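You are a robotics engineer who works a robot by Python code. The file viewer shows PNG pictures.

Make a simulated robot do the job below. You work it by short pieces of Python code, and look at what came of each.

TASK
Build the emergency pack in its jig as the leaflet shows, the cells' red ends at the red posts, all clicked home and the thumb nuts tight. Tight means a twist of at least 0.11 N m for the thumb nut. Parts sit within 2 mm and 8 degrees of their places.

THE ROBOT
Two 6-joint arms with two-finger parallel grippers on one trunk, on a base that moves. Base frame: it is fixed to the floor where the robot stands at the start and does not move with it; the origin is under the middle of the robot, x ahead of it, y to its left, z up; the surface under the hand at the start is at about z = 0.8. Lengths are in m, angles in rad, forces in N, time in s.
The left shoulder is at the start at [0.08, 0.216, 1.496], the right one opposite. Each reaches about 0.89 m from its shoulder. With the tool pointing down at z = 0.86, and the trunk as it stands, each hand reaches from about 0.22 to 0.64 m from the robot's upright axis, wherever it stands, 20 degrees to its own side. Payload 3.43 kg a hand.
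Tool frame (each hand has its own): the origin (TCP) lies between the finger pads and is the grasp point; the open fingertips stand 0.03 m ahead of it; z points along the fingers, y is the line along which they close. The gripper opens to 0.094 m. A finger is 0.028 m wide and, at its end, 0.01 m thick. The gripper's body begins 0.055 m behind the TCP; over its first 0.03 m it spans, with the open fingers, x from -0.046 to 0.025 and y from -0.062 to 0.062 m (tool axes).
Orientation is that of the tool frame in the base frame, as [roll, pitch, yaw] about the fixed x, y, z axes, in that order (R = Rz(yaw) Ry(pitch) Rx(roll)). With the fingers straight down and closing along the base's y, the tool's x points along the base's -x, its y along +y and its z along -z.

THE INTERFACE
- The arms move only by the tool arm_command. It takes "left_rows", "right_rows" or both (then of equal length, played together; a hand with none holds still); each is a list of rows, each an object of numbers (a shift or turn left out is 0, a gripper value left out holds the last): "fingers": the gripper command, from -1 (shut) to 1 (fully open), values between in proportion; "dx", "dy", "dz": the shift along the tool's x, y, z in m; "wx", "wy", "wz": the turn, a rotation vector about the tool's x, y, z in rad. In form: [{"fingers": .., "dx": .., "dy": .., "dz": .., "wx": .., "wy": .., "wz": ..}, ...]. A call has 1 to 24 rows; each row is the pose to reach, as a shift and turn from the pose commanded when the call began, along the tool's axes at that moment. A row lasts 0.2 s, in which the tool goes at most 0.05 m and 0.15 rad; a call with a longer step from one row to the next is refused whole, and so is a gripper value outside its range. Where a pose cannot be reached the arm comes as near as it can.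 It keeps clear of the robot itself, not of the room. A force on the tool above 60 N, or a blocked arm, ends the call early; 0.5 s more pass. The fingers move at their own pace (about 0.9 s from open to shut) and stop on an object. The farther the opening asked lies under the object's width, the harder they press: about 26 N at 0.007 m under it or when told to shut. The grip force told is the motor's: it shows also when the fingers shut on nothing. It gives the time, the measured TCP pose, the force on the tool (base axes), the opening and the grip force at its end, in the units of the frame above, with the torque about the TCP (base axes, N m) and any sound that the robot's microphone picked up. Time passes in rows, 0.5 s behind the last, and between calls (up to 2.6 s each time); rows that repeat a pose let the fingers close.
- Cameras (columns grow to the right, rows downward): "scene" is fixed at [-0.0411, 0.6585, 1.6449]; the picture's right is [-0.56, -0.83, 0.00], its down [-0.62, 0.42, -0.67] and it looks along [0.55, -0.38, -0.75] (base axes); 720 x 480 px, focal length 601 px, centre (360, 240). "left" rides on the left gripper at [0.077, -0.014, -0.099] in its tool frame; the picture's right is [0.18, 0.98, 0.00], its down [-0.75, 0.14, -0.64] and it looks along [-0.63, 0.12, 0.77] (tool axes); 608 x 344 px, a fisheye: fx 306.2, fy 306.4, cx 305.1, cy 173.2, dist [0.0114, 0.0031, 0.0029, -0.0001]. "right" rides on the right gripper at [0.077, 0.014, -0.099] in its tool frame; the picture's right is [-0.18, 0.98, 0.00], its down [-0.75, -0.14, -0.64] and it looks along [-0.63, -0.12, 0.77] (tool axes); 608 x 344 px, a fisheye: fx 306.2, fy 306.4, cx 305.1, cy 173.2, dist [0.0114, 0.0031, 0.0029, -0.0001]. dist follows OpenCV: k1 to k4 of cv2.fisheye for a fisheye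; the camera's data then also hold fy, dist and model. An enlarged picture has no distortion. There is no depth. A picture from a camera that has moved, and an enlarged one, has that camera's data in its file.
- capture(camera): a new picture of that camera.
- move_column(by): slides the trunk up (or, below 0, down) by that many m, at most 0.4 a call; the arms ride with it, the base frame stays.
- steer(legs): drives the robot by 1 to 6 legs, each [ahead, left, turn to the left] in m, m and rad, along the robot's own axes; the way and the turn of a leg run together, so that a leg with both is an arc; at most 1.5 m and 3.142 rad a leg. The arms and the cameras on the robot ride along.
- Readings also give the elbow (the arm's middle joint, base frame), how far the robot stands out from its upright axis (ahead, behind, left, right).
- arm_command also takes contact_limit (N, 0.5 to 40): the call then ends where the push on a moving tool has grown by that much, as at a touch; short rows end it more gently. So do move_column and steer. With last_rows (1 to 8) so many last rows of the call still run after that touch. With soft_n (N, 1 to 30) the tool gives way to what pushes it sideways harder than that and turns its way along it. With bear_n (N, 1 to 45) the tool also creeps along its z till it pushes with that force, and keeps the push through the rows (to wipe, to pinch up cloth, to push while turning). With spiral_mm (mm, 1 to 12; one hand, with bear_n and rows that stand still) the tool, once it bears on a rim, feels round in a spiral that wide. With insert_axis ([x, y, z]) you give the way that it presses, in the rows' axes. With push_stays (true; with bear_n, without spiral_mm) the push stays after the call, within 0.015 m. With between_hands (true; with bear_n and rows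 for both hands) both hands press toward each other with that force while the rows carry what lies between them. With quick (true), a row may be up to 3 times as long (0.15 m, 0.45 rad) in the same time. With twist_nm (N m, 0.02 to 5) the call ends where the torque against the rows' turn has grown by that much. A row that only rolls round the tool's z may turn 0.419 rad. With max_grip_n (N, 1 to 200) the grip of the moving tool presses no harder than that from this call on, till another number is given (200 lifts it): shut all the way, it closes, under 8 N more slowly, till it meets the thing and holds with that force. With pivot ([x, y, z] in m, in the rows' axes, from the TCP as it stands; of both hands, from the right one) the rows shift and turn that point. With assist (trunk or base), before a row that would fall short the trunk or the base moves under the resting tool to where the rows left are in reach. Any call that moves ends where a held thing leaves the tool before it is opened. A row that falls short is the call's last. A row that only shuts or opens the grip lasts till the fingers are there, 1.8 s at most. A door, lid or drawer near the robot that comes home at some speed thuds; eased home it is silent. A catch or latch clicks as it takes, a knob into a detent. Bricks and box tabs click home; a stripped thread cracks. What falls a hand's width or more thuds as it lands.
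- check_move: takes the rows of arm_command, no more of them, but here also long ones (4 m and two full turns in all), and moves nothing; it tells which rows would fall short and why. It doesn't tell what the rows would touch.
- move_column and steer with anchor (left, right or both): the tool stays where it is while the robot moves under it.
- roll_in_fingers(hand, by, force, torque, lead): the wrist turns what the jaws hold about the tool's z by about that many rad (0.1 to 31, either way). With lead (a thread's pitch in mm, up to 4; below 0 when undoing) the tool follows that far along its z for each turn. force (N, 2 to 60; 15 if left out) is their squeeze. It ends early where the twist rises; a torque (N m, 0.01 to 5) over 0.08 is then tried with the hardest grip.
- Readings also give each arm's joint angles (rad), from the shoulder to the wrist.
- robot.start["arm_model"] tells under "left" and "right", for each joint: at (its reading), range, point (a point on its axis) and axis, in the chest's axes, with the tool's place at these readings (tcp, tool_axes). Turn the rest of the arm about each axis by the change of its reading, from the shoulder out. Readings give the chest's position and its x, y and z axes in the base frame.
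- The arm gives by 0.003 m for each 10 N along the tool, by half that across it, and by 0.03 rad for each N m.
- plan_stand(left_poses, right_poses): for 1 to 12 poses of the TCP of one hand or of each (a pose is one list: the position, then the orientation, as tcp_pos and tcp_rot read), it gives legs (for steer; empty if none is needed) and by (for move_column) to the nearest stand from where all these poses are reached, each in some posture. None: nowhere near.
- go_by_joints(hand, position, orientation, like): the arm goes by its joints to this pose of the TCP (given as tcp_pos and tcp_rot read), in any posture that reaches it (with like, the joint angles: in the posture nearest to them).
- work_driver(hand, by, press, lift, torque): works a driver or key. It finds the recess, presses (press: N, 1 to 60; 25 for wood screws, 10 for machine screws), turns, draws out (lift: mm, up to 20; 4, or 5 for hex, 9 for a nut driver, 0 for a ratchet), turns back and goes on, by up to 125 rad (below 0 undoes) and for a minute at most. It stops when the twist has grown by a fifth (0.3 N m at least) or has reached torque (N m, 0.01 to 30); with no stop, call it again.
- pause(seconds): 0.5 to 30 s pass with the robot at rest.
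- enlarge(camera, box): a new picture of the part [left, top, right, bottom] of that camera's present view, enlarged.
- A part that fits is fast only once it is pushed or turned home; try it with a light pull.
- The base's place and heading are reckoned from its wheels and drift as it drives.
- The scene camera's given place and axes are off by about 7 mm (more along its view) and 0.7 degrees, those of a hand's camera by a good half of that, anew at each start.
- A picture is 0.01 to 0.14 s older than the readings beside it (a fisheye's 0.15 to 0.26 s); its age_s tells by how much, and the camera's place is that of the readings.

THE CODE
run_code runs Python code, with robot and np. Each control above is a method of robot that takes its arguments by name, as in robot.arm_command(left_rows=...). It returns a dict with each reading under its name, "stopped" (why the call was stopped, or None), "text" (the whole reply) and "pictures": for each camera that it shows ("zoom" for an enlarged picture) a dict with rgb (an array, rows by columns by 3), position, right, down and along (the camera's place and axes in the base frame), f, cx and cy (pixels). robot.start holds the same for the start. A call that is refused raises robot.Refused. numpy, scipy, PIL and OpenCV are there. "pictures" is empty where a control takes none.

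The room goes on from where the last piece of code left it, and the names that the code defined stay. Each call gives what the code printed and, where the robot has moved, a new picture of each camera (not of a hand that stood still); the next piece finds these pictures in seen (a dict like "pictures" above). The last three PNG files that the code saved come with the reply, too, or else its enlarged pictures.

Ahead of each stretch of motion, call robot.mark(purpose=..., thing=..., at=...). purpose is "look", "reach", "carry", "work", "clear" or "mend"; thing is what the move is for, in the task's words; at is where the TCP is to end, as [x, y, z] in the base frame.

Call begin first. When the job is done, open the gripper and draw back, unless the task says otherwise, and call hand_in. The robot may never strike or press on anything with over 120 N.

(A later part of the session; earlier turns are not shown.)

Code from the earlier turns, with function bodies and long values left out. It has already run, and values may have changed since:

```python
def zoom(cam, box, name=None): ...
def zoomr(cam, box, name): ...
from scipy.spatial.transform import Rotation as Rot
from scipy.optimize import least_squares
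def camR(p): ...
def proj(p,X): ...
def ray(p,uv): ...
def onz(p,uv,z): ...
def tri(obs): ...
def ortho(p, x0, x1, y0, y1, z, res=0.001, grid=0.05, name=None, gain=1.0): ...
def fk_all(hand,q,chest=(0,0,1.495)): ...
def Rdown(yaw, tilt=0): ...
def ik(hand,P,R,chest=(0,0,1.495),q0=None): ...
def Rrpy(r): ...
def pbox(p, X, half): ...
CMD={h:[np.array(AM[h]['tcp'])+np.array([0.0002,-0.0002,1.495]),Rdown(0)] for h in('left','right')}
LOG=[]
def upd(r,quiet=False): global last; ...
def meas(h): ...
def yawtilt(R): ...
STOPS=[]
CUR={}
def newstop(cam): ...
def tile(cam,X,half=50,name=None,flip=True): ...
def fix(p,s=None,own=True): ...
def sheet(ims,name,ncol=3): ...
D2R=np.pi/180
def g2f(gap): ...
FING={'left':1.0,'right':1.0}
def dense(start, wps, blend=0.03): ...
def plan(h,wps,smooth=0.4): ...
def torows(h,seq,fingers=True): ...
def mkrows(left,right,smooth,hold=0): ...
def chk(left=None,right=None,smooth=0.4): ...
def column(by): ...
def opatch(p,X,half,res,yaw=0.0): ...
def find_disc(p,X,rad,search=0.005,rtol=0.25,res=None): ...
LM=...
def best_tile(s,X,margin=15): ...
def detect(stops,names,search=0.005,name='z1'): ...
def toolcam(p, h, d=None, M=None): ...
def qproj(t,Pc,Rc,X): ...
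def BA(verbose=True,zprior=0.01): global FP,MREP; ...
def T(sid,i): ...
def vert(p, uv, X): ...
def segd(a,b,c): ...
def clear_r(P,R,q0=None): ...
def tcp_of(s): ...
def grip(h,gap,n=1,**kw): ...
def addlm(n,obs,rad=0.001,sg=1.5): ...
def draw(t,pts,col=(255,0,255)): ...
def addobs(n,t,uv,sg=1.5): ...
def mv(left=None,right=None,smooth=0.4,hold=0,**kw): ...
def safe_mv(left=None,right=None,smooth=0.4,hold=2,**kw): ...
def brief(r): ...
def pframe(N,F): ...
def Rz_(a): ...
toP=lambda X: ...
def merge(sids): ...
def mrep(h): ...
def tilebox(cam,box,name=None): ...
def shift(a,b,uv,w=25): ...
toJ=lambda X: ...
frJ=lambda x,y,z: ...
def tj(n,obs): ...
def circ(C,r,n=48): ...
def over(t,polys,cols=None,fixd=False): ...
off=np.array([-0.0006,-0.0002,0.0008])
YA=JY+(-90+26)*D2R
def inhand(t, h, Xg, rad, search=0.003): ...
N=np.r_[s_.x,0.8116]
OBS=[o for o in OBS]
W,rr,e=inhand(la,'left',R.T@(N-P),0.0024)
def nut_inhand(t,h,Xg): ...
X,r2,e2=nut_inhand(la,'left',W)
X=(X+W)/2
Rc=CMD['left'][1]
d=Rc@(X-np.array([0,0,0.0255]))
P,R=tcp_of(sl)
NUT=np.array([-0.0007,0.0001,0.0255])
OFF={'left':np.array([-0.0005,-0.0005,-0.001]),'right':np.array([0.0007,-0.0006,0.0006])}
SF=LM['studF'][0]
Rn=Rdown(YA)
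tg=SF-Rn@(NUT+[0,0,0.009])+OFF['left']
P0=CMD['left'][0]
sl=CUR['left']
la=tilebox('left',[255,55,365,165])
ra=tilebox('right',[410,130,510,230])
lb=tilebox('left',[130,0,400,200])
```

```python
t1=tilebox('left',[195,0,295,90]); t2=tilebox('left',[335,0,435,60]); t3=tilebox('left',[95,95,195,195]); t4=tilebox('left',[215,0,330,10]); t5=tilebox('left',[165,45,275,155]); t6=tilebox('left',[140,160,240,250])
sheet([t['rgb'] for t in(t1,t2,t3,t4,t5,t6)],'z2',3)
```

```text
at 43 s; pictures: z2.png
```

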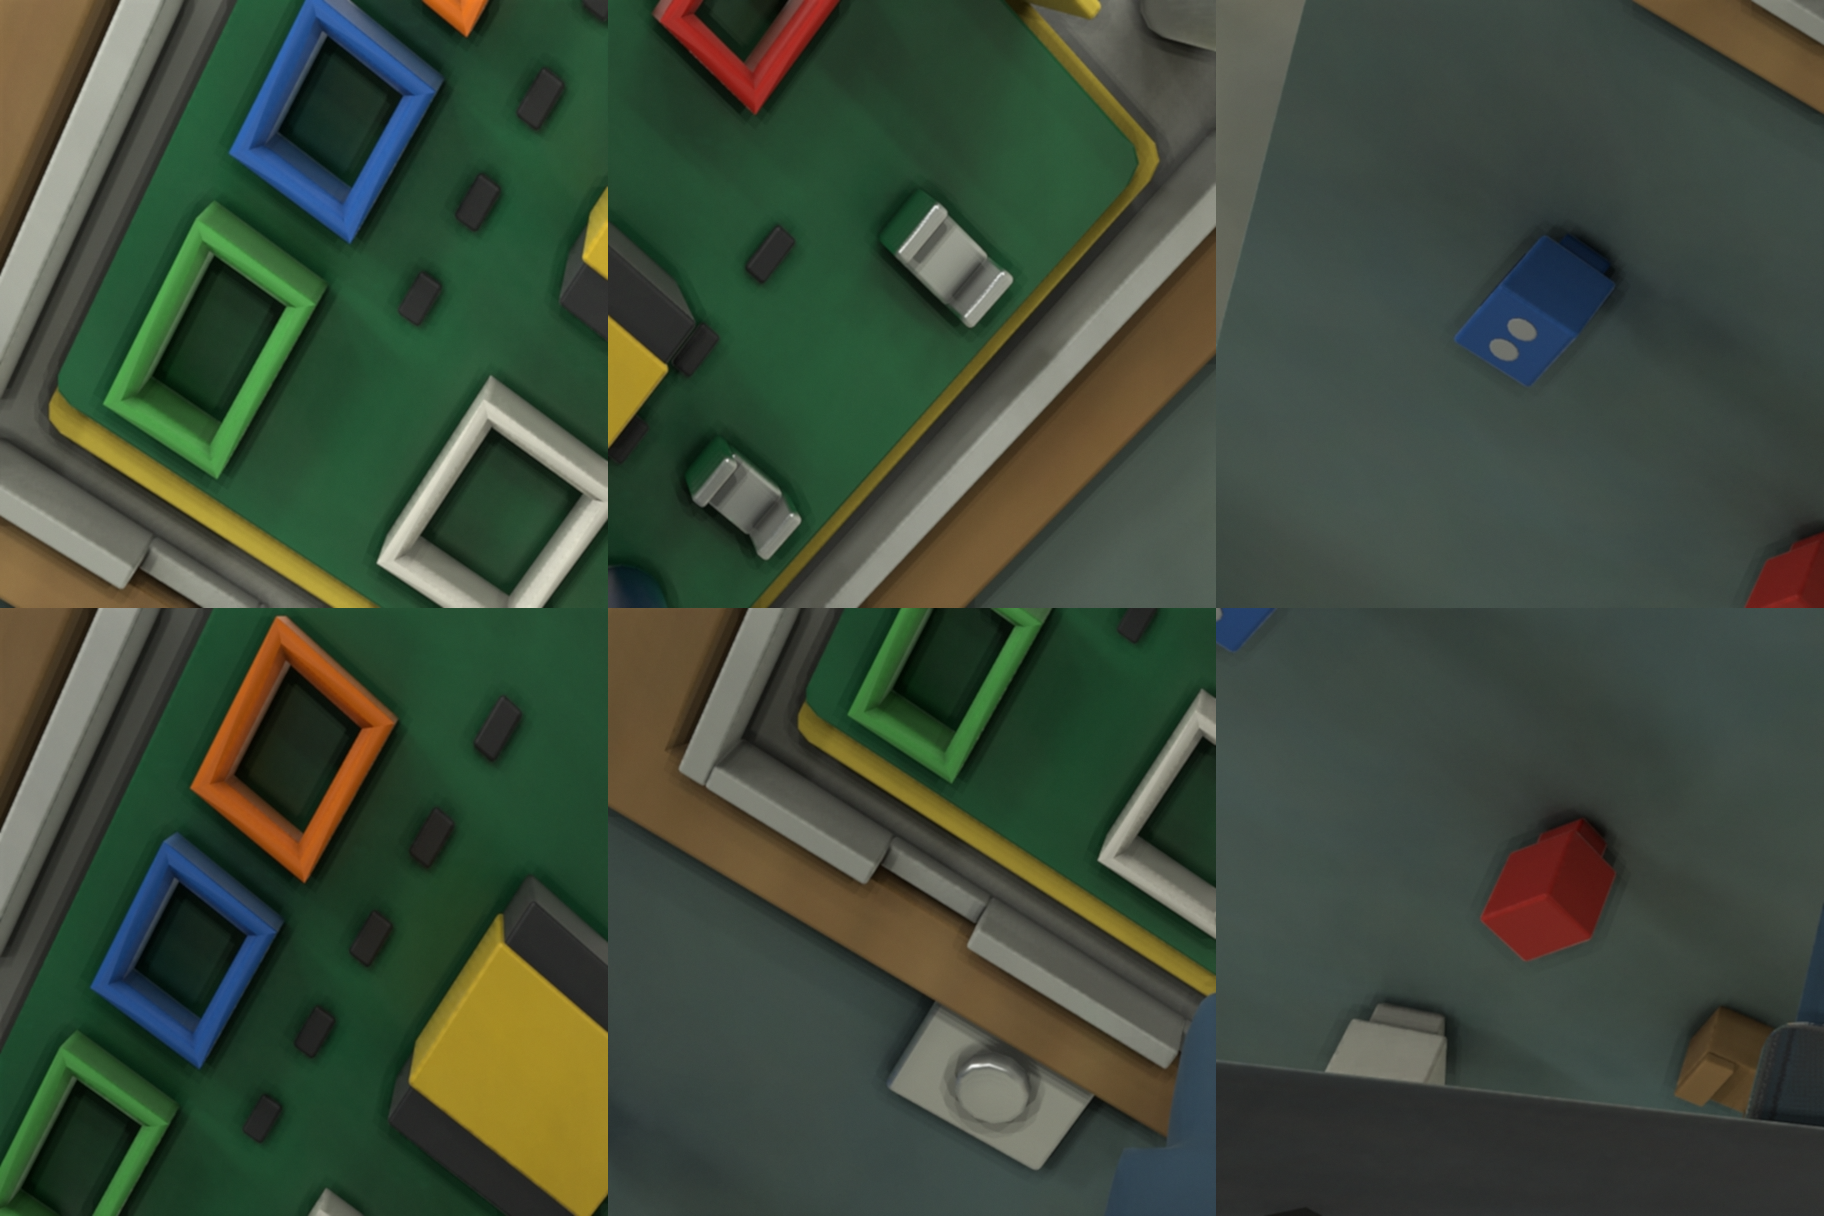

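```python
addobs('studF',la,(301,339),1.2); addobs('blu1',t3,(1504-1216,350),1); addobs('blu2',t3,(1522-1216,329),1)
addobs('studF',ra,(806-608,337),1.5)
addlm('jgFR',[(t1,(217,478)),(ra,(281,132))],sg=2); addlm('jbFR',[(t1,(350,243)),(ra,(426,134))],sg=2); addlm('jwFR',[(la,(123,254)),(ra,(216,263))],sg=2); addlm('jwFL',[(la,(236,101)),(ra,(318,264))],sg=2)
rprev=[t for t in CUR['right']['tiles'] if t['f']>0][-3]
addlm('cap',[(la,(460,181)),(rprev,(868-608,461))],0.0036,1)
addlm('wallNR',[(t5,(680-608,769-608)),(STOPS[25]['tiles'][4] if False else [s for s in STOPS if s['cam']=='left' and len(s['tiles'])==6 and s['t']==31.2][0]['tiles'][4],(1366-1216,127))],sg=2)
BA(1)
JC,JY=pframe(LM['studN'][0],LM['studF'][0]); JC=JC.copy(); JC[2]=0
print([(n,toJ(LM[n][0])) for n in('jgFR','jbFR','jwFR','jwFL','cap','wallNR','studF','studN')])
P,R=tcp_of(sl); W=inhand(la,'left',NUT,0.0024)[0]; print(P,yawtilt(R),W,'stud in tool',R.T@(LM['studF'][0]-P))
print('nut - stud',(P+R@W-LM['studF'][0])*1000,'cmd-actual',(CMD['left'][0]-P)*1000)
```

```text
jgFR [ 0.4852 -0.1385  0.8216] [array([0.4, 0.8]), array([ 0.3, -0.3])]
jbFR [ 0.4818 -0.1132  0.8217] [array([-0., -0.]), array([-0.,  0.])]
jwFR [ 0.5167 -0.1326  0.8213] [array([0.7, 1.8]), array([ 0.7, -0.8])]
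jwFL [ 0.5141 -0.1132  0.8214] [array([0.4, 1.2]), array([ 0.4, -0.5])]
cap [ 0.5333 -0.1025  0.8267] [array([0.7, 2.2]), array([ 0.7, -0.8])]
wallNR [ 0.4636 -0.1628  0.8123] [array([0., 4.]), array([ 4.3, -1.9])]
left delta [-1.75 -7.26  2.65 -2.17 -5.29 -1.5 ] sd [0.26 0.34 0.59 2.16 1.6  1.09]
right delta [ 2.06 -4.42  1.37 -7.64  1.26 -1.53] sd [0.29 0.38 0.55 2.3  1.68 1.33]
scene delta [0. 0. 0. 0. 0. 0.] sd [ 7.5  7.5  7.5 12.5 12.5 12.5]
finger [13.9675  0.8419]
left cam in tool [ 81.1356 -16.6192 -94.0392]
right cam in tool [ 78.4221  16.8686 -96.1937]
rms 0.8735857434146932 big: [('pilN', 14, array([-0.3,  2.5])), ('pilN', 14, array([-1.3,  2.5])), ('h1c', 14, array([ 1.3, -4.6])), ('tr1', 3, array([-3. , -0.6])), ('tr3', 3, array([ 2.9, -1. ])), ('pipe', 14, array([1.3, 5.2])), ('grnFL', 13, array([-4.5, -0.2])), ('grnFL', 3, array([-3. , -1.6])), ('finger', 'left', array([-1.1, -5.3])), ('finger', 'left', array([-2.7,  7. ])), ('finger', 'left', array([ 1.3, -4.4])), ('finger', 'right', array([-1.6, -2.7])), ('finger', 'right', array([-0.7, -8.6])), ('finger', 'right', array([1.6, 4. ]))]
[('jgFR', array([-23.49, -40.74, 822.34])), ('jbFR', array([-23.48, -15.26, 822.31])), ('jwFR', array([  8.44, -38.97, 822.01])), ('jwFL', array([  8.43, -19.4 , 822.02])), ('cap', array([ 28.78, -11.23, 827.28])), ('wallNR', array([-47.83, -60.52, 815.18])), ('studF', array([ 28.1 , -35.13, 823.07])), ('studN', array([-28.1 ,  35.13, 823.04]))]
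[ 0.5368 -0.1284  0.8762] [-56.2411   0.1171  -0.1368] [-0.0007  0.0001  0.0255] stud in tool [ 0.0017 -0.0002  0.0532]
nut - stud [ 1.6667 -1.8412 27.6695] cmd-actual [-2.936   1.4573 -0.6756]
at 43 s; pictures: none, as the robot has not moved
```

```python
d=LM['studF'][0]-(P+R@W); P0=CMD['left'][0]+[d[0],d[1],0]; z0=P[2]-CMD['left'][0][2]
r=mv([dict(P=P0-[0,0,0.008],v=0.025),dict(P=P0-[0,0,0.016],v=0.025),dict(P=P0-[0,0,0.0255],v=0.012)],smooth=0.2,hold=2,contact_limit=3)
sl=newstop('left'); sl['sig']=(0.0007,0.0008)
la=tilebox('left',[255,55,365,165]); ra=tilebox('right',[410,130,510,230]); lb=tilebox('left',[130,0,400,200])
sheet([t['rgb'] for t in(la,ra,lb)],'z2',3)
print('nut bottom z ~',CMD['left'][0][2]+z0-0.0345, tcp_of(sl)[0])
```

```text
t 45.6 stopped: stopped in row 9 (left hand): the force on the tool changed by as much as was asked; the commanded pose now lies on the row's line, as far along as the tool got
  left [ 0.5338 -0.1264  0.8548] ypr [-56.13   0.23  -0.21] d_cmd mm [ 1.6 -1.3  0. ] F [1.9, -0.5, 1.4] T [-0.02, 0.04, -0.02] gap 0.0188 grip 26.0
nut bottom z ~ 0.8209756214103305 [ 0.535  -0.1273  0.8559]
at 46 s; pictures: scene, left, z2.png
```

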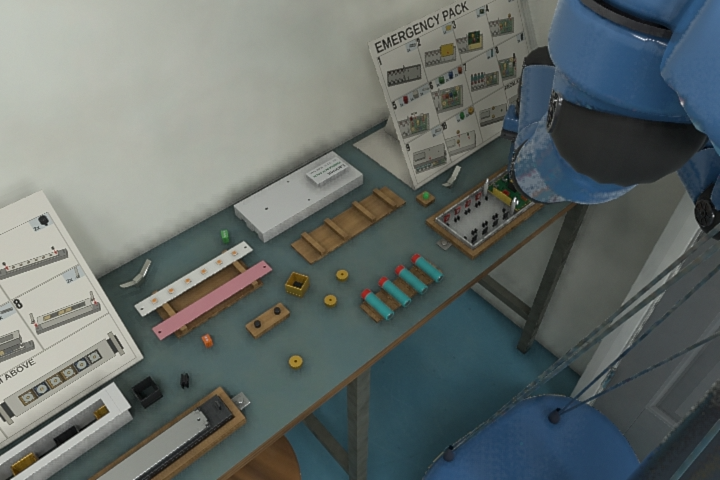

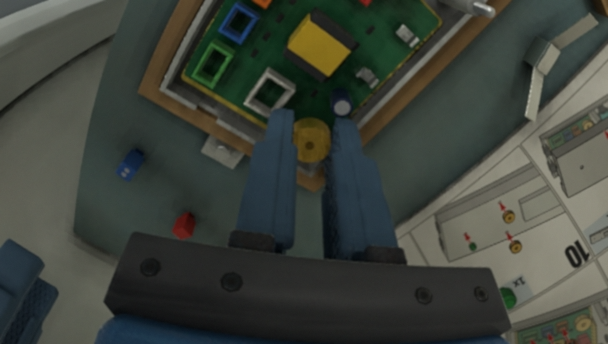

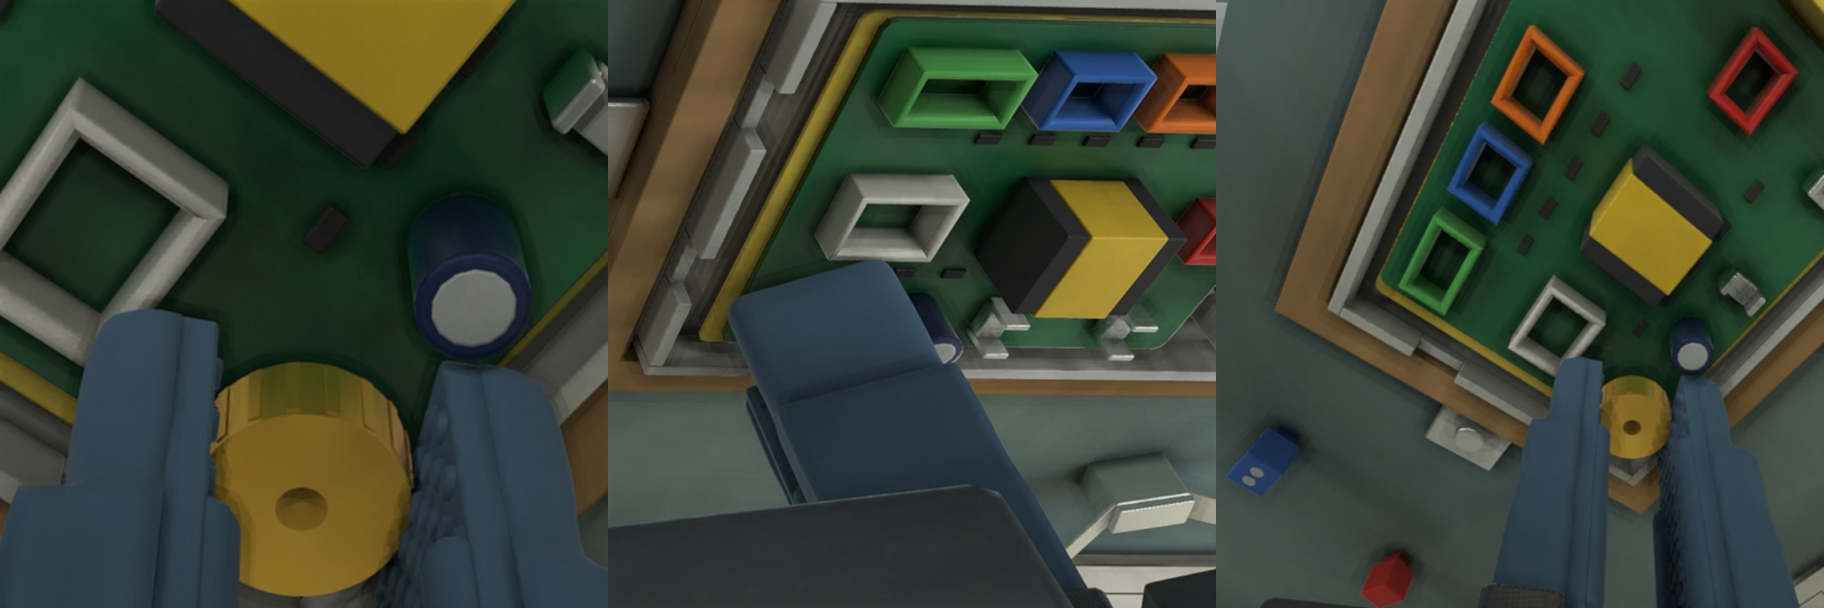

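```python
ra0=[t for t in CUR['right']['tiles'] if t['cx']==ra['cx'] and t['cy']==ra['cy']][-2]
for n,uv,z in [('greenFR',(281,132),0.8222),('blueFL',(500,135),0.8222),('whiteNR',(249,203),0.8222),('trafo',(480,240),0.832),('clip',(505,352),0.823),('sheetNR',(250,25),0.8137),('sheetFR',(95,340),0.8137),('wall',(145,152),0.816),('wallFR',(36,368),0.816),('spring',(540,510),0.81)]:
    dv,c=shift(ra0,ra,uv,18); p=fix(ra); print(n,dv,round(float(c),2),np.round(Rz_(JY).T@(onz(p,np.array(uv)+dv,z)-onz(p,uv,z))*1000,2))
addobs('blu1',lb,(1250-1216,482),1.5); addobs('blu2',lb,(1258-1216,472),1.5); addobs('wallNR',lb,(1329-1216,307),1.5)
t7=tilebox('left',[420,0,530,50]); t8=tilebox('left',[85,115,185,215]); t9=tilebox('left',[120,40,220,140])
sheet([t['rgb'] for t in(t7,t8,t9)],'z2',3)
```

```text
greenFR [ 6.9144 -4.4887] 0.98 [-1.01  0.77  0.  ]
blueFL [ 6.8208 -3.3143] 0.98 [-0.75  0.79  0.  ]
whiteNR [ 5.5099 -4.2525] 0.98 [-1.05  0.57  0.  ]
trafo [ 5.9772 -2.8035] 1.0 [-0.7  0.7  0. ]
clip [ 3.3393 -1.4054] 0.97 [-0.43  0.45  0.  ]
sheetNR [ 7.2968 -3.8494] 0.91 [-0.8   0.91  0.  ]
sheetFR [ 2.6872 -5.2796] 0.92 [-1.64  0.01  0.  ]
wall [ 4.9479 -2.9142] 0.99 [-0.7   0.65  0.  ]
wallFR [ 2.737 -1.737] 0.95 [-0.56  0.41  0.  ]
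spring [ 7.8011 -0.0185] 1.0 [-0.03  1.96  0.  ]
at 46 s; pictures: z2.png
```

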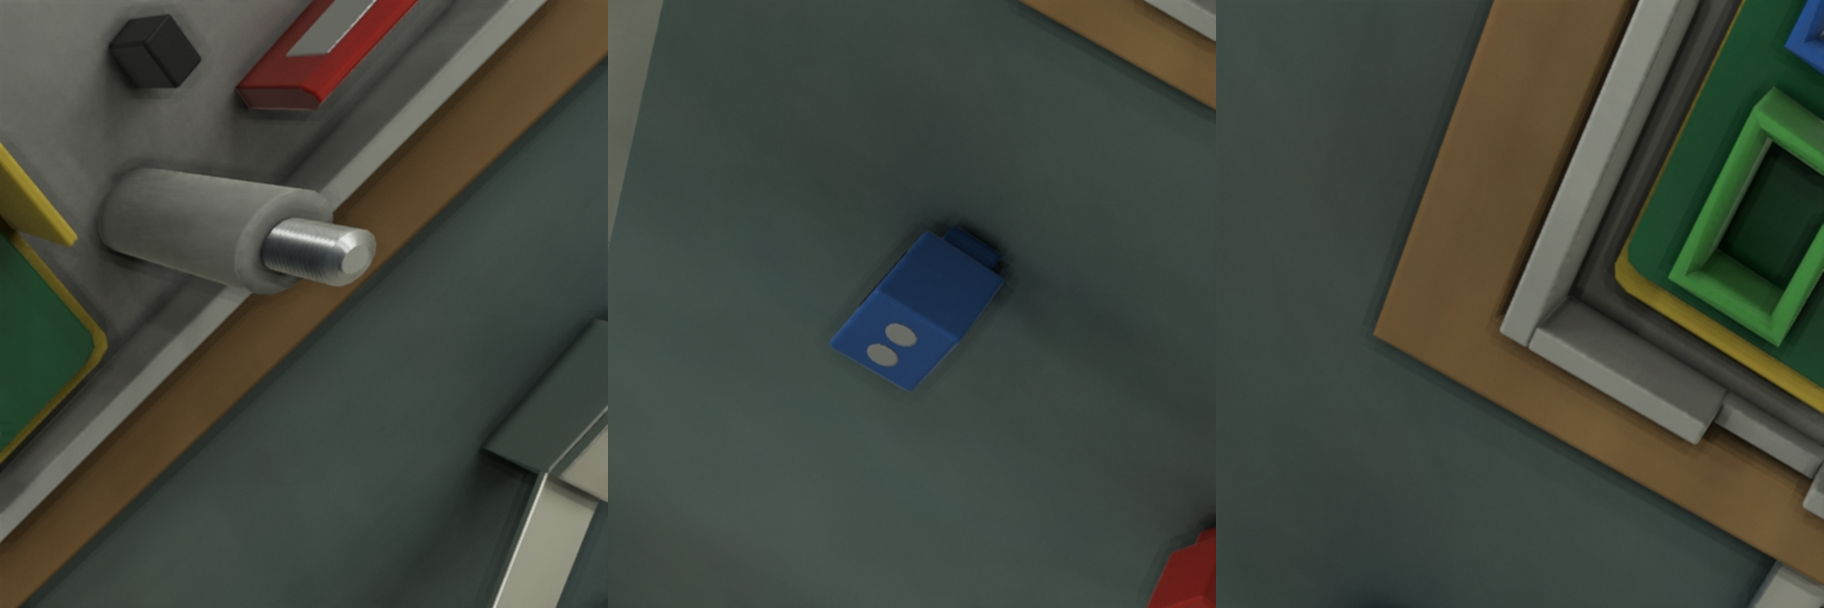

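```python
Rc=CMD['left'][1]; d=Rc.T@(Rz_(JY)@np.array([0.0009,-0.0006,0]))
rows=[dict(dx=float(d[0]),dy=float(d[1]))]+[dict(dx=float(d[0]),dy=float(d[1]),wz=w) for w in(0.12,0.26,0.4,0.54,0.68,0.82,0.95,1.0,1.0,1.0)]
robot.mark(purpose='work',thing='thumb nut',at=[0.535,-0.127,0.853])
r=robot.arm_command(left_rows=rows,bear_n=3)
CMD['left']=[CMD['left'][0]+Rc@d,Rc@Rz_(1.0)]
upd(r)
sl=newstop('left'); sl['sig']=(0.0007,0.0008)
la=tilebox('left',[255,55,365,165]); ra=tilebox('right',[410,130,510,230]); lb=tilebox('left',[180,0,440,200])
sheet([t['rgb'] for t in(la,ra,lb)],'z2',3)
print(tcp_of(sl)[0],inhand(la,'left',NUT,0.0024))
```

```text
t 48.1 stopped: None
  left [ 0.5348 -0.1269  0.8546] ypr [-113.88   -0.06   -0.32] d_cmd mm [ 1.6 -1.3 -0.2] F [-1.1, 0.8, 2.2] T [-0.02, 0.02, -0.01] gap 0.0188 grip 25.6
[ 0.5347 -0.1271  0.8551] (array([-0.0007,  0.0001,  0.0255]), np.float64(0.0023961711113141076), np.float64(2.1616935650275022e-05))
at 48 s; pictures: scene, left, z2.png
```

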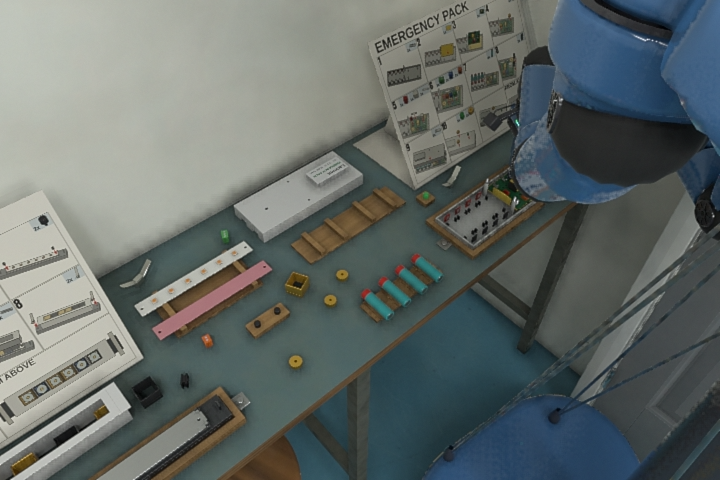

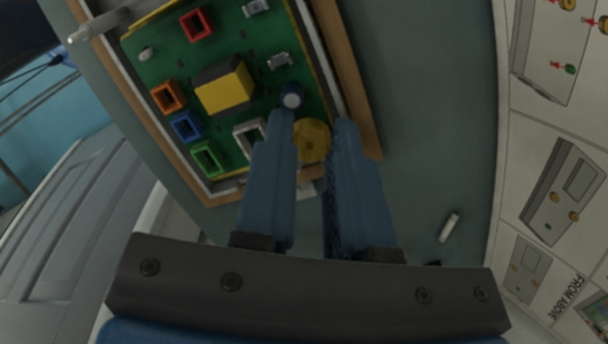

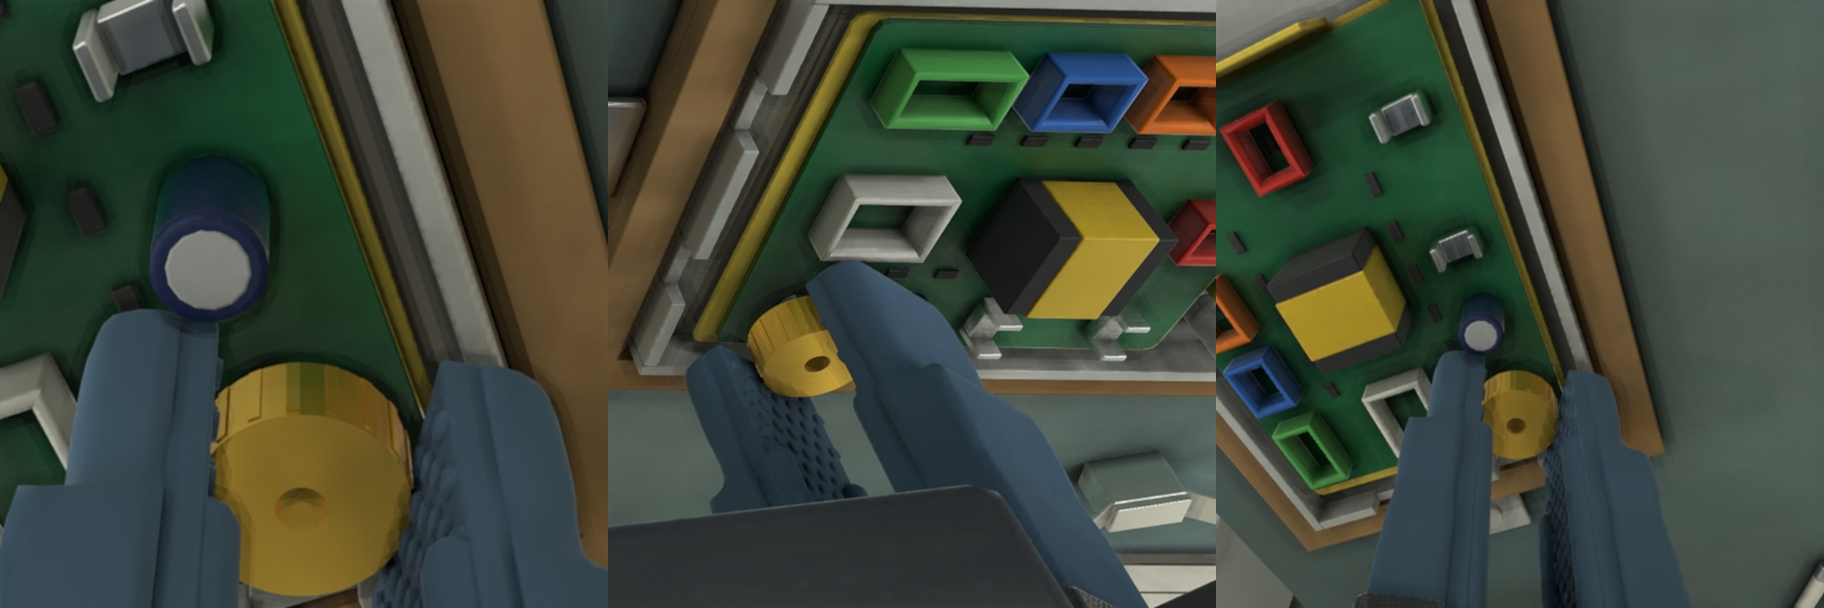

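```python
def strokes(h,n,ang,op=0.025,cl=0.017,shift0=(0,0,0),dz=0.0,steps=(0.36,0.75,1.0),**kw):
    # starts and ends at the clockwise end of the stroke; shift0 (tool axes) is taken on the first way back
    rows=[]; sx,sy,sz=shift0; cur=dict(dx=0.,dy=0.,dz=0.)
    for k in range(n):
        rows.append(dict(fingers=g2f(op),wz=0.,**cur))
        if k==0 and any(shift0):
            cur=dict(dx=float(sx),dy=float(sy),dz=float(sz)); rows.append(dict(fingers=g2f(op),wz=0.,**cur))
        rows+=[dict(fingers=g2f(op),wz=-ang*s,**cur) for s in steps]
        rows.append(dict(fingers=g2f(cl),wz=-ang,**cur))
        rows+=[dict(fingers=g2f(cl),wz=-ang*(1-s),**cur) for s in steps]
    r=robot.arm_command(**{h+'_rows':rows},**kw); FING[h]=g2f(cl)
    if r['stopped'] is None: CMD[h][0]=CMD[h][0]+CMD[h][1]@np.array(shift0)
    else: CMD[h]=[np.array(r[h+'_tcp_pos']),Rrpy(r[h+'_tcp_rot'])]
    return upd(r)
rref=ra; lref=la
r=strokes('left',2,1.0,shift0=(-0.0007,0,0),twist_nm=0.1)
def nutlook(tag='z2'):
    sl=newstop('left'); sl['sig']=(0.0007,0.0008)
    la=tilebox('left',[255,55,365,165]); ra=tilebox('right',[410,130,510,230])
    sheet([t['rgb'] for t in(la,ra)],tag,2); return la,ra
la,ra=nutlook()
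print('right: hole',shift(rref,ra,(210,363),12),'socket',shift(rref,ra,(217,261),15))
print('left: hole',shift(lref,la,(301,508),35),'cap',shift(lref,la,(208,270),45), nut_inhand(la,'left',NUT))
```

```text
t 54.0 stopped: None
  left [ 0.5354 -0.1288  0.8532] ypr [-113.82    0.     -0.38] d_cmd mm [ 2.5 -2.5 -1.6] F [-0.3, -0.5, 0.1] T [-0.01, -0.02, 0.03] gap 0.0192 grip 7.8
right: hole (array([ 2.4288, -1.1135], dtype=float32), np.float32(0.9888936)) socket (array([ 1.2093, -3.0348], dtype=float32), np.float32(0.8651718))
left: hole (array([ 1.6182, -2.1741], dtype=float32), np.float32(0.99016947)) cap (array([21.7279, -8.8596], dtype=float32), np.float32(0.98796606)) (array([-0.0001,  0.0001,  0.025 ]), np.float64(0.01011295661268224), np.float64(0.00014050623231861897))
at 54 s; pictures: scene, z2.png
```

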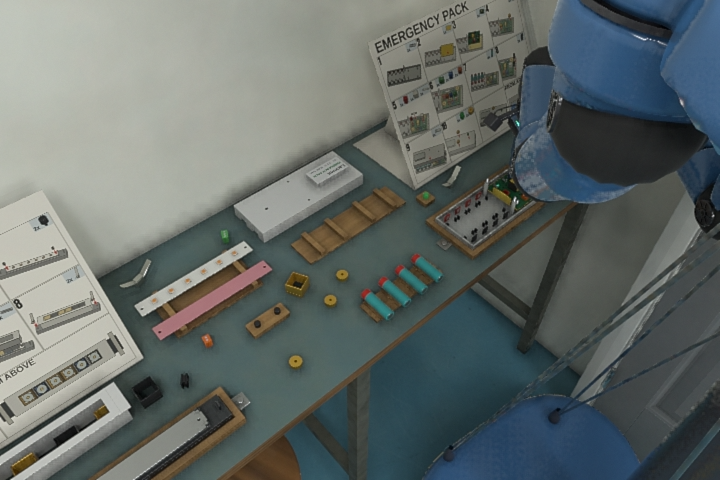

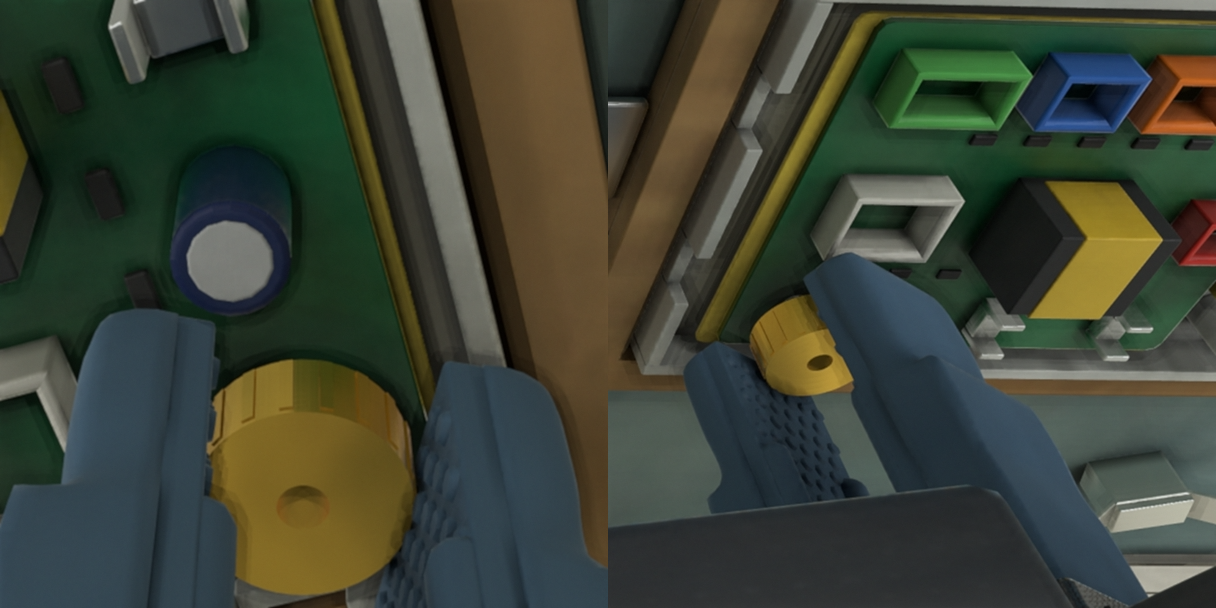

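```python
def rowsmv(h,rows,**kw):
    r=robot.arm_command(**{h+'_rows':rows},**kw)
    l=rows[-1]
    for x in rows:
        if 'fingers' in x: FING[h]=x['fingers']
    if r['stopped'] is None:
        CMD[h]=[CMD[h][0]+CMD[h][1]@np.array([l.get(k,0) for k in('dx','dy','dz')]),CMD[h][1]@Rot.from_rotvec([l.get(k,0) for k in('wx','wy','wz')]).as_matrix()]
    else: CMD[h]=[np.array(r[h+'_tcp_pos']),Rrpy(r[h+'_tcp_rot'])]
    upd(r)
    if h+'_mean force' in r: print('   mean force, tool axes',np.round(CMD[h][1].T@np.array(r[h+'_mean force']),2))
    return r
w=-(JY-90*D2R-yawtilt(CMD['left'][1])[0]*D2R); print(w)
Rw_=Rz_(w); s=0.003; a=0.0105
def row(x,y,z=0.,R=np.eye(3),**k):
    d=R@np.array([x,y,z]); return dict(dx=float(d[0]),dy=float(d[1]),dz=float(d[2]),**k)
f=g2f(0.023)
rows=[dict(fingers=f),dict(wz=w*0.5),dict(wz=w)]+[row(x,y,R=Rw_,wz=w) for x,y in[(a,0),(a,-s),(0,-s),(-a,-s),(-a,-s),(-a,-s),(-a,-s)]]
r=rowsmv('left',rows)
la,ra=nutlook('z1'); print(inhand(la,'left',[a,s,0.0255],0.0024))
rows=[row(x,y) for x,y in[(0,2*s),(a,2*s),(2*a,2*s),(2*a,2*s),(2*a,2*s),(2*a,2*s)]]
r=rowsmv('left',rows)
la,ra=nutlook('z2'); print(inhand(la,'left',[-a,-s,0.0255],0.0024))
```

```text
-0.5455654434833077
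t 56.1 stopped: None
  left [ 0.5341 -0.1379  0.8551] ypr [-82.2    0.06  -0.09] d_cmd mm [ 2.8 -0.8  0.3] F [3.8, 0.4, -0.8] T [0.03, -0.07, -0.03] gap 0.0237 grip 1.7
   mean force, tool axes [0.95 4.11 0.43]
(array([0.0101, 0.0022, 0.0255]), np.float64(0.0024068863751959446), np.float64(2.3927349904689034e-05))
t 57.4 stopped: None
  left [ 0.5359 -0.1167  0.8556] ypr [-82.25   0.    -0.38] d_cmd mm [ 1.4 -1.2  0.8] F [-1.9, -0.1, 0.6] T [-0.06, 0.09, -0.04] gap 0.0238 grip 0.8
   mean force, tool axes [-0.63 -2.59 -0.71]
(array([-0.0094, -0.0019,  0.0255]), np.float64(0.0023769418965983212), np.float64(1.5074186501136181e-05))
at 57 s; pictures: scene, left, z1.png, z2.png
```

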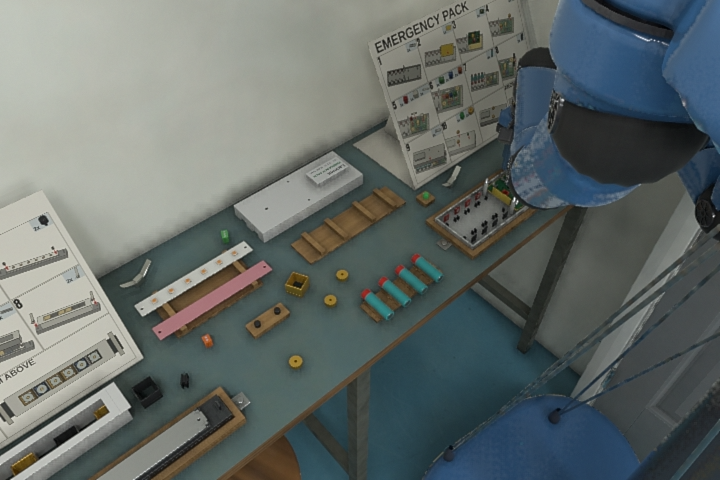

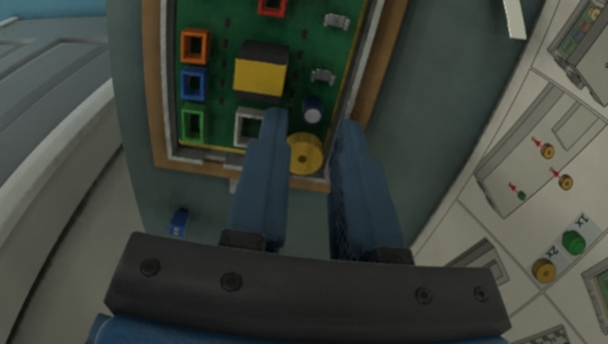

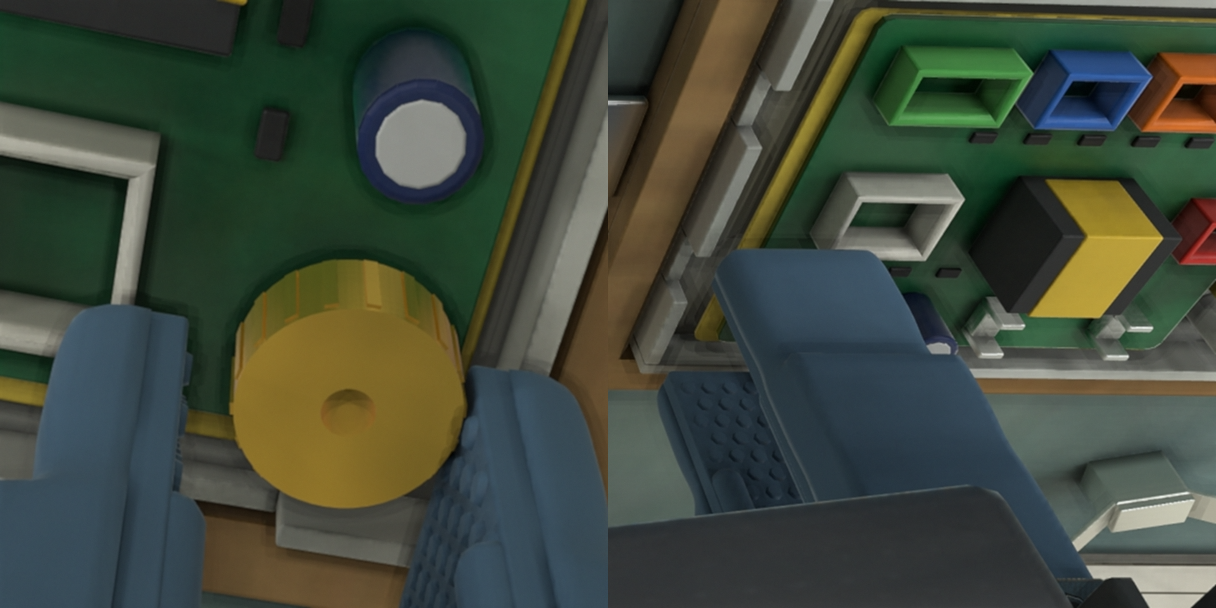

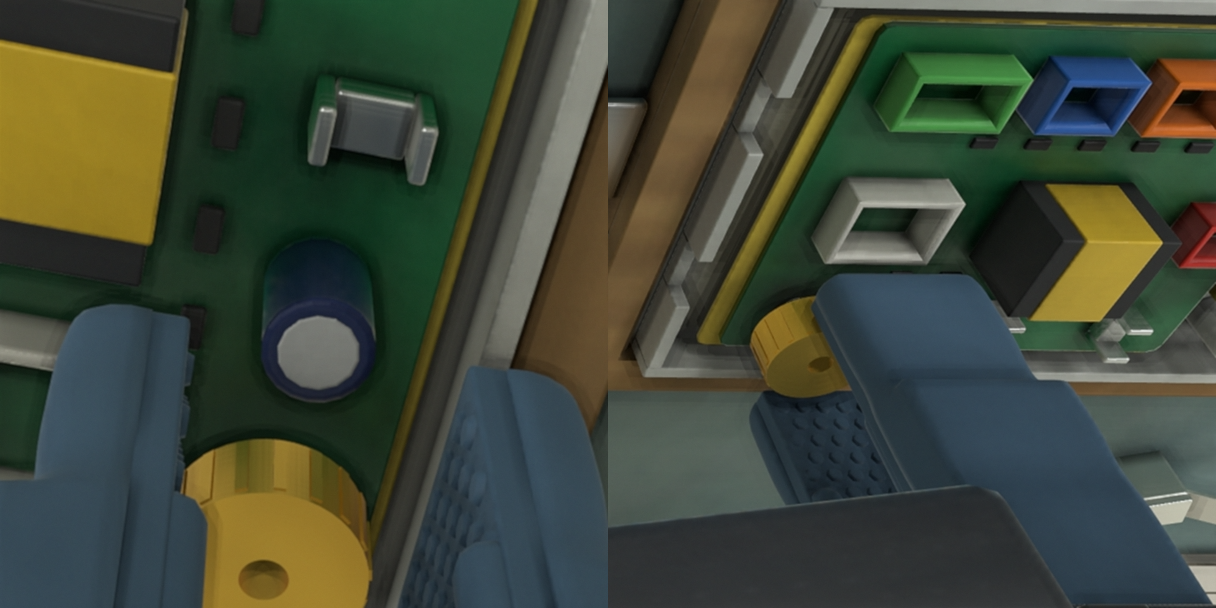

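```python
def nutz(t,h='left',g=(-0.0094,-0.0019,0.0255),zc=0.0275,capg=(0.0145,-0.0012)):
    C,rc_,ec=inhand(t,h,[capg[0],capg[1],zc],0.0036,0.003)
    W,rw,ew=inhand(t,h,g,0.0024,0.003)
    c=toolcam({},h)['position']
    # slide the hole along its ray until it is 23.9 mm from the capacitor
    zs=np.linspace(0.02,0.04,2001); Q=c+(W-c)*((zs-c[2])/(W[2]-c[2]))[:,None]
    k=np.argmin(np.abs(np.linalg.norm(Q[:,:2]-C[:2],axis=1)-0.02391))
    print('cap',C*1000,round(rc_*1000,3),'nut',Q[k]*1000,'nut top over cap top, mm',round((zc-zs[k])*1000,2))
    return zc-zs[k]
nutz(la)
def cycles(n,s1=0.0058,a=0.0105,dz=0.0,hold=2):
    rows=[]
    for k in range(n):
        z=dz*(k+1)/n
        rows+=[row(x,y,z) for x,y in[(0,-s1),(-a,-s1),(-2*a,-s1),(-2*a,0),(-a,0),(0,0)]]
    return rowsmv('left',rows+[rows[-1]]*hold)
r=cycles(3,hold=3)
la,ra=nutlook('z2'); nutz(la)
```

```text
cap [14.3052 -1.331  27.5   ] 3.538 nut [-9.5991 -1.8329 25.77  ] nut top over cap top, mm 1.73
t 61.7 stopped: None
  left [ 0.5366 -0.1165  0.8536] ypr [-82.14   0.    -0.32] d_cmd mm [ 2.1 -1.  -1.2] F [-2.4, -0.9, 0.2] T [-0.04, 0.03, 0.02] gap 0.0236 grip 0.6
   mean force, tool axes [-0.29 -1.17 -0.68]
cap [13.4082 -1.1416 27.5   ] 3.56 nut [-10.4917  -1.7488  26.04  ] nut top over cap top, mm 1.46
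at 62 s; pictures: scene, z2.png
```

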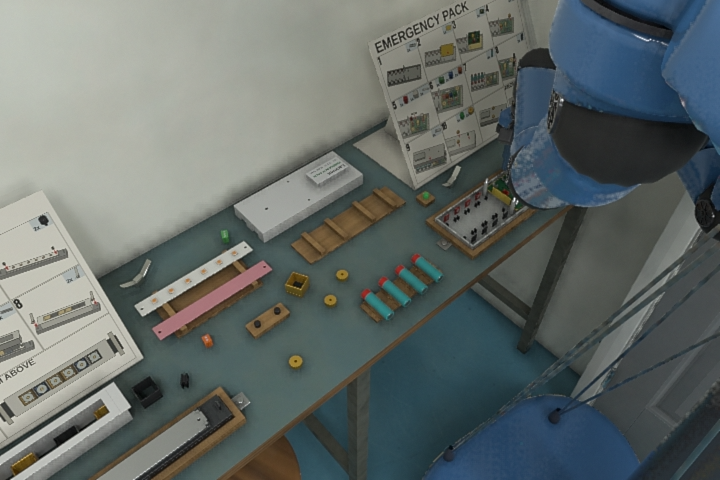

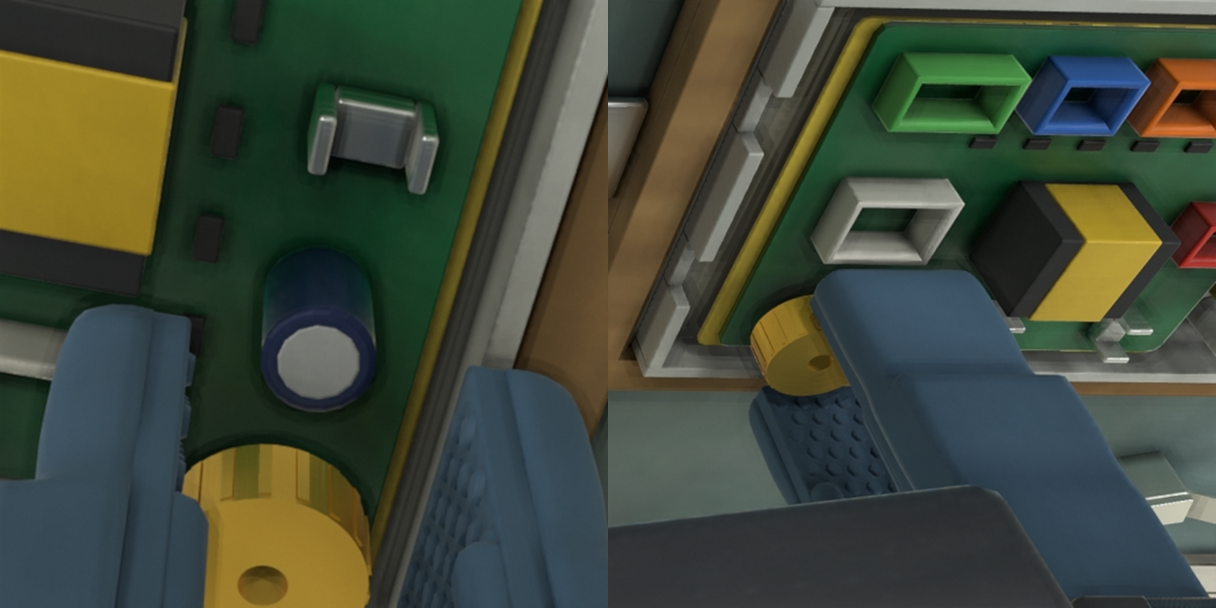

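```python
def cycles(n,s1=0.0066,s2=0.0009,a=0.0105,dz=0.0,hold=3):
    rows=[]
    for k in range(n):
        z=dz*(k+1)/n
        rows+=[row(x,y,z) for x,y in[(0,-s1),(-a,-s1),(-2*a,-s1),(-2*a,s2),(-a,s2),(0,s2)]]
    return rowsmv('left',rows+[rows[-1]]*hold)
def nutdrop(r0,r1,uv=(185,355),ref=(240,200),z=0.828):
    a,c1=shift(r0,r1,uv,28); b,c2=shift(r0,r1,ref,25)
    p=fix(r1); X=onz(p,uv,z); Y=onz(p,ref,0.822); dY=onz(p,np.array(ref)+b,0.822)-Y
    e=np.array(uv)+a-proj(p,X+dY); g=proj(p,X+[0,0,-0.001])-proj(p,X)
    print('drop mm',round(float(e@g/(g@g)),2),'resid',np.round(e-g*(e@g)/(g@g),1),c1,c2)
rs=[t for t in CUR['right']['tiles'] if t['cx']==ra['cx'] and t['cy']==ra['cy']]
nutdrop(rs[-2],rs[-1],uv=(172,355)); r1=ra
r=cycles(3)
la,ra=nutlook('z2'); nutz(la); nutdrop(r1,ra,uv=(172,355))
```

```text
drop mm 0.15 resid [ 0.3 -0.1] 0.91353095 0.9988291
t 66.0 stopped: None
  left [ 0.5356 -0.1159  0.8555] ypr [-82.37   0.    -0.49] d_cmd mm [ 0.2 -0.6  0.7] F [-2.3, -0.6, 1.8] T [-0.06, 0.09, -0.02] gap 0.0237 grip 1.3
   mean force, tool axes [ 0.01 -2.88 -1.  ]
cap [13.5662 -1.4542 27.5   ] 3.551 nut [-10.3317  -2.0868  26.3   ] nut top over cap top, mm 1.2
drop mm 0.95 resid [-0.2  0.1] 0.9081962 0.99419904
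at 66 s; pictures: scene, z2.png
```

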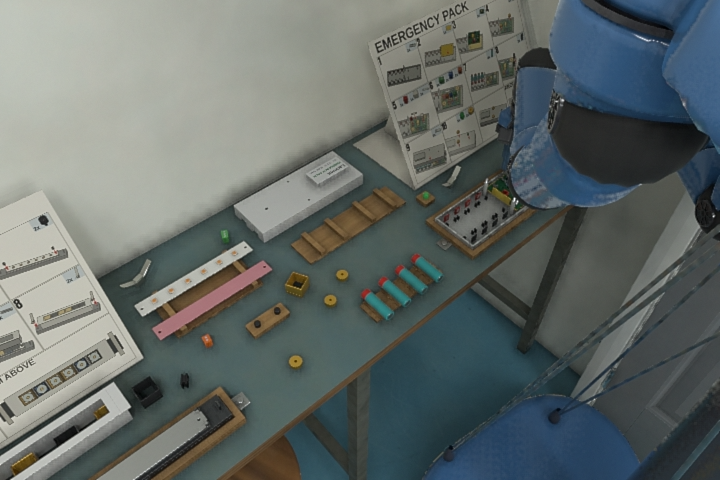

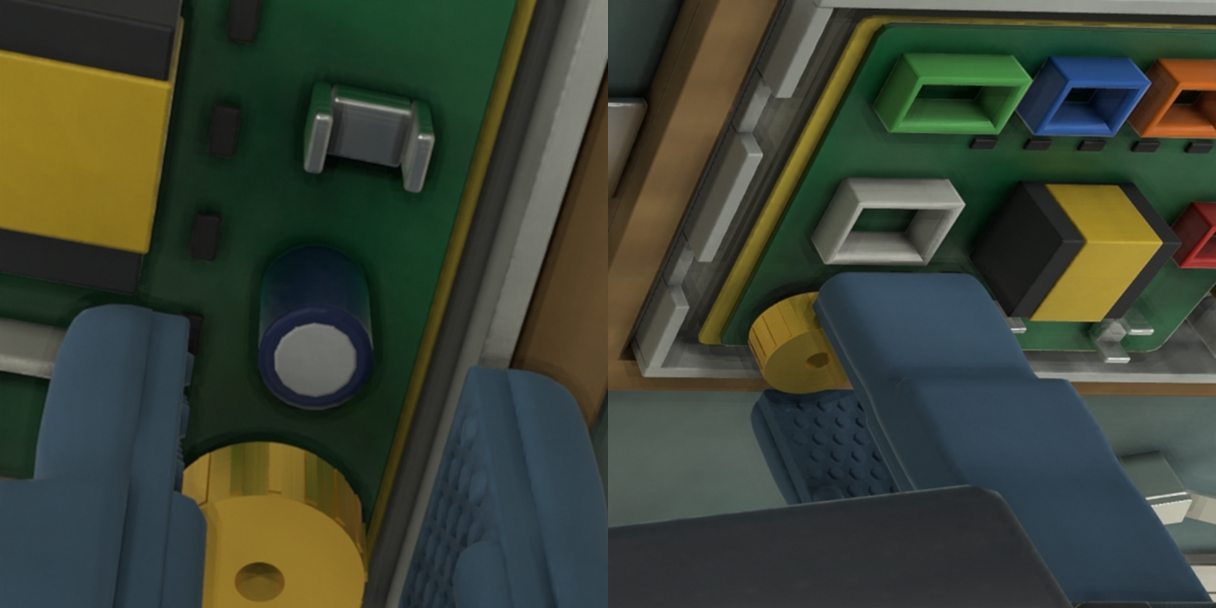

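```python
Ls=[s['tiles'][0] for s in STOPS if s['cam']=='left' and s['t']>=57.3 and s['tiles']]
def track_drop(t0,t1,feats,hole,h='left'):
    # feats: (uv, z_tool) on the board; rigid motion of the board in the tool frame, then the nut's own drop
    q=toolcam(t0,h); X=np.array([onz(q,uv,z) for uv,z in feats]); U=np.array([np.array(uv)+shift(t0,t1,uv,w)[0] for (uv,z),w in zip(feats,[22]*len(feats))])
    f=lambda x,X: proj(q,X@Rz_(x[3]).T+x[:3])
    s=least_squares(lambda x:(f(x,X)-U).ravel(),np.zeros(4),x_scale=[1e-3]*3+[1e-2],loss='soft_l1')
    W0=inhand(t0,h,hole,0.0024)[0]; W1=inhand(t1,h,hole,0.0024)[0]; u1=proj(q,W1)
    g=f(s.x,(W0+[0,0,0.001])[None])[0]-f(s.x,W0[None])[0]; e=u1-f(s.x,W0[None])[0]
    print('board moved',np.round(s.x*1000,2),'rms',round(float(np.sqrt(np.mean(s.fun**2))),2),'nut drop mm',round(float(e@g/(g@g)),3),'side px',np.round(e-g*(e@g)/(g@g),1))
    return e@g/(g@g)
FE=[((228,122),0.0385),((209,229),0.0385),((152,243),0.023),((172,72),0.023),((318,155),0.031),((418,172),0.031),((283,351),0.0275),((353,351),0.0275),((142,283),0.0235)]
for a_,b_ in zip(Ls[:-1],Ls[1:]): track_drop(a_,b_,FE,(-0.0097,-0.0019,0.026))
print([round(x['t'],1) for x in LOG[-6:]])
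```

```text
board moved [-0.38  0.08 -0.87 -0.97] rms 2.2 nut drop mm 0.489 side px [-1. -0.]
board moved [-0.13 -0.22  0.5  -1.62] rms 0.32 nut drop mm 0.17 side px [-0.8 -0. ]
[48.1, 54.0, 56.1, 57.4, 61.7, 66.0]
at 66 s; pictures: none, as the robot has not moved
```

```python
def cycles2(n,s1=0.0078,s2=0.0003,a=0.0105,hold=2):
    rows=[]
    for k in range(n):
        rows+=[row(x,y) for x,y in[(0,-s1),(0,-s1),(-2*a/3,-s1),(-4*a/3,-s1),(-2*a,-s1),(-2*a,s2),(-2*a,s2),(-4*a/3,s2),(-2*a/3,s2),(0,s2)]]
    return rowsmv('left',rows+[rows[-1]]*hold)
l0=la; r1=ra
r=cycles2(2,hold=3)
la,ra=nutlook('z2'); nutz(la); 
FE=[((226,131),0.0385),((207,236),0.0385),((150,250),0.023),((169,79),0.023),((316,163),0.031),((414,181),0.031),((280,359),0.0275),((351,359),0.0275)]
track_drop(l0,la,FE,(-0.0100,-0.0019,0.0265))
```

```text
t 70.7 stopped: None
  left [ 0.5365 -0.1161  0.856 ] ypr [-82.37   0.    -0.49] d_cmd mm [ 0.8 -0.8  1.2] F [-1.6, -0.7, 0.8] T [-0.07, 0.03, -0.02] gap 0.0236 grip 1.8
   mean force, tool axes [-0.66 -2.99 -0.51]
cap [15.1521 -1.4168 27.5   ] 3.543 nut [-8.747  -2.0997 26.74  ] nut top over cap top, mm 0.76
board moved [1.34 0.1  0.46 0.01] rms 0.24 nut drop mm 0.301 side px [-0.8 -0. ]
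at 71 s; pictures: scene, z2.png
```

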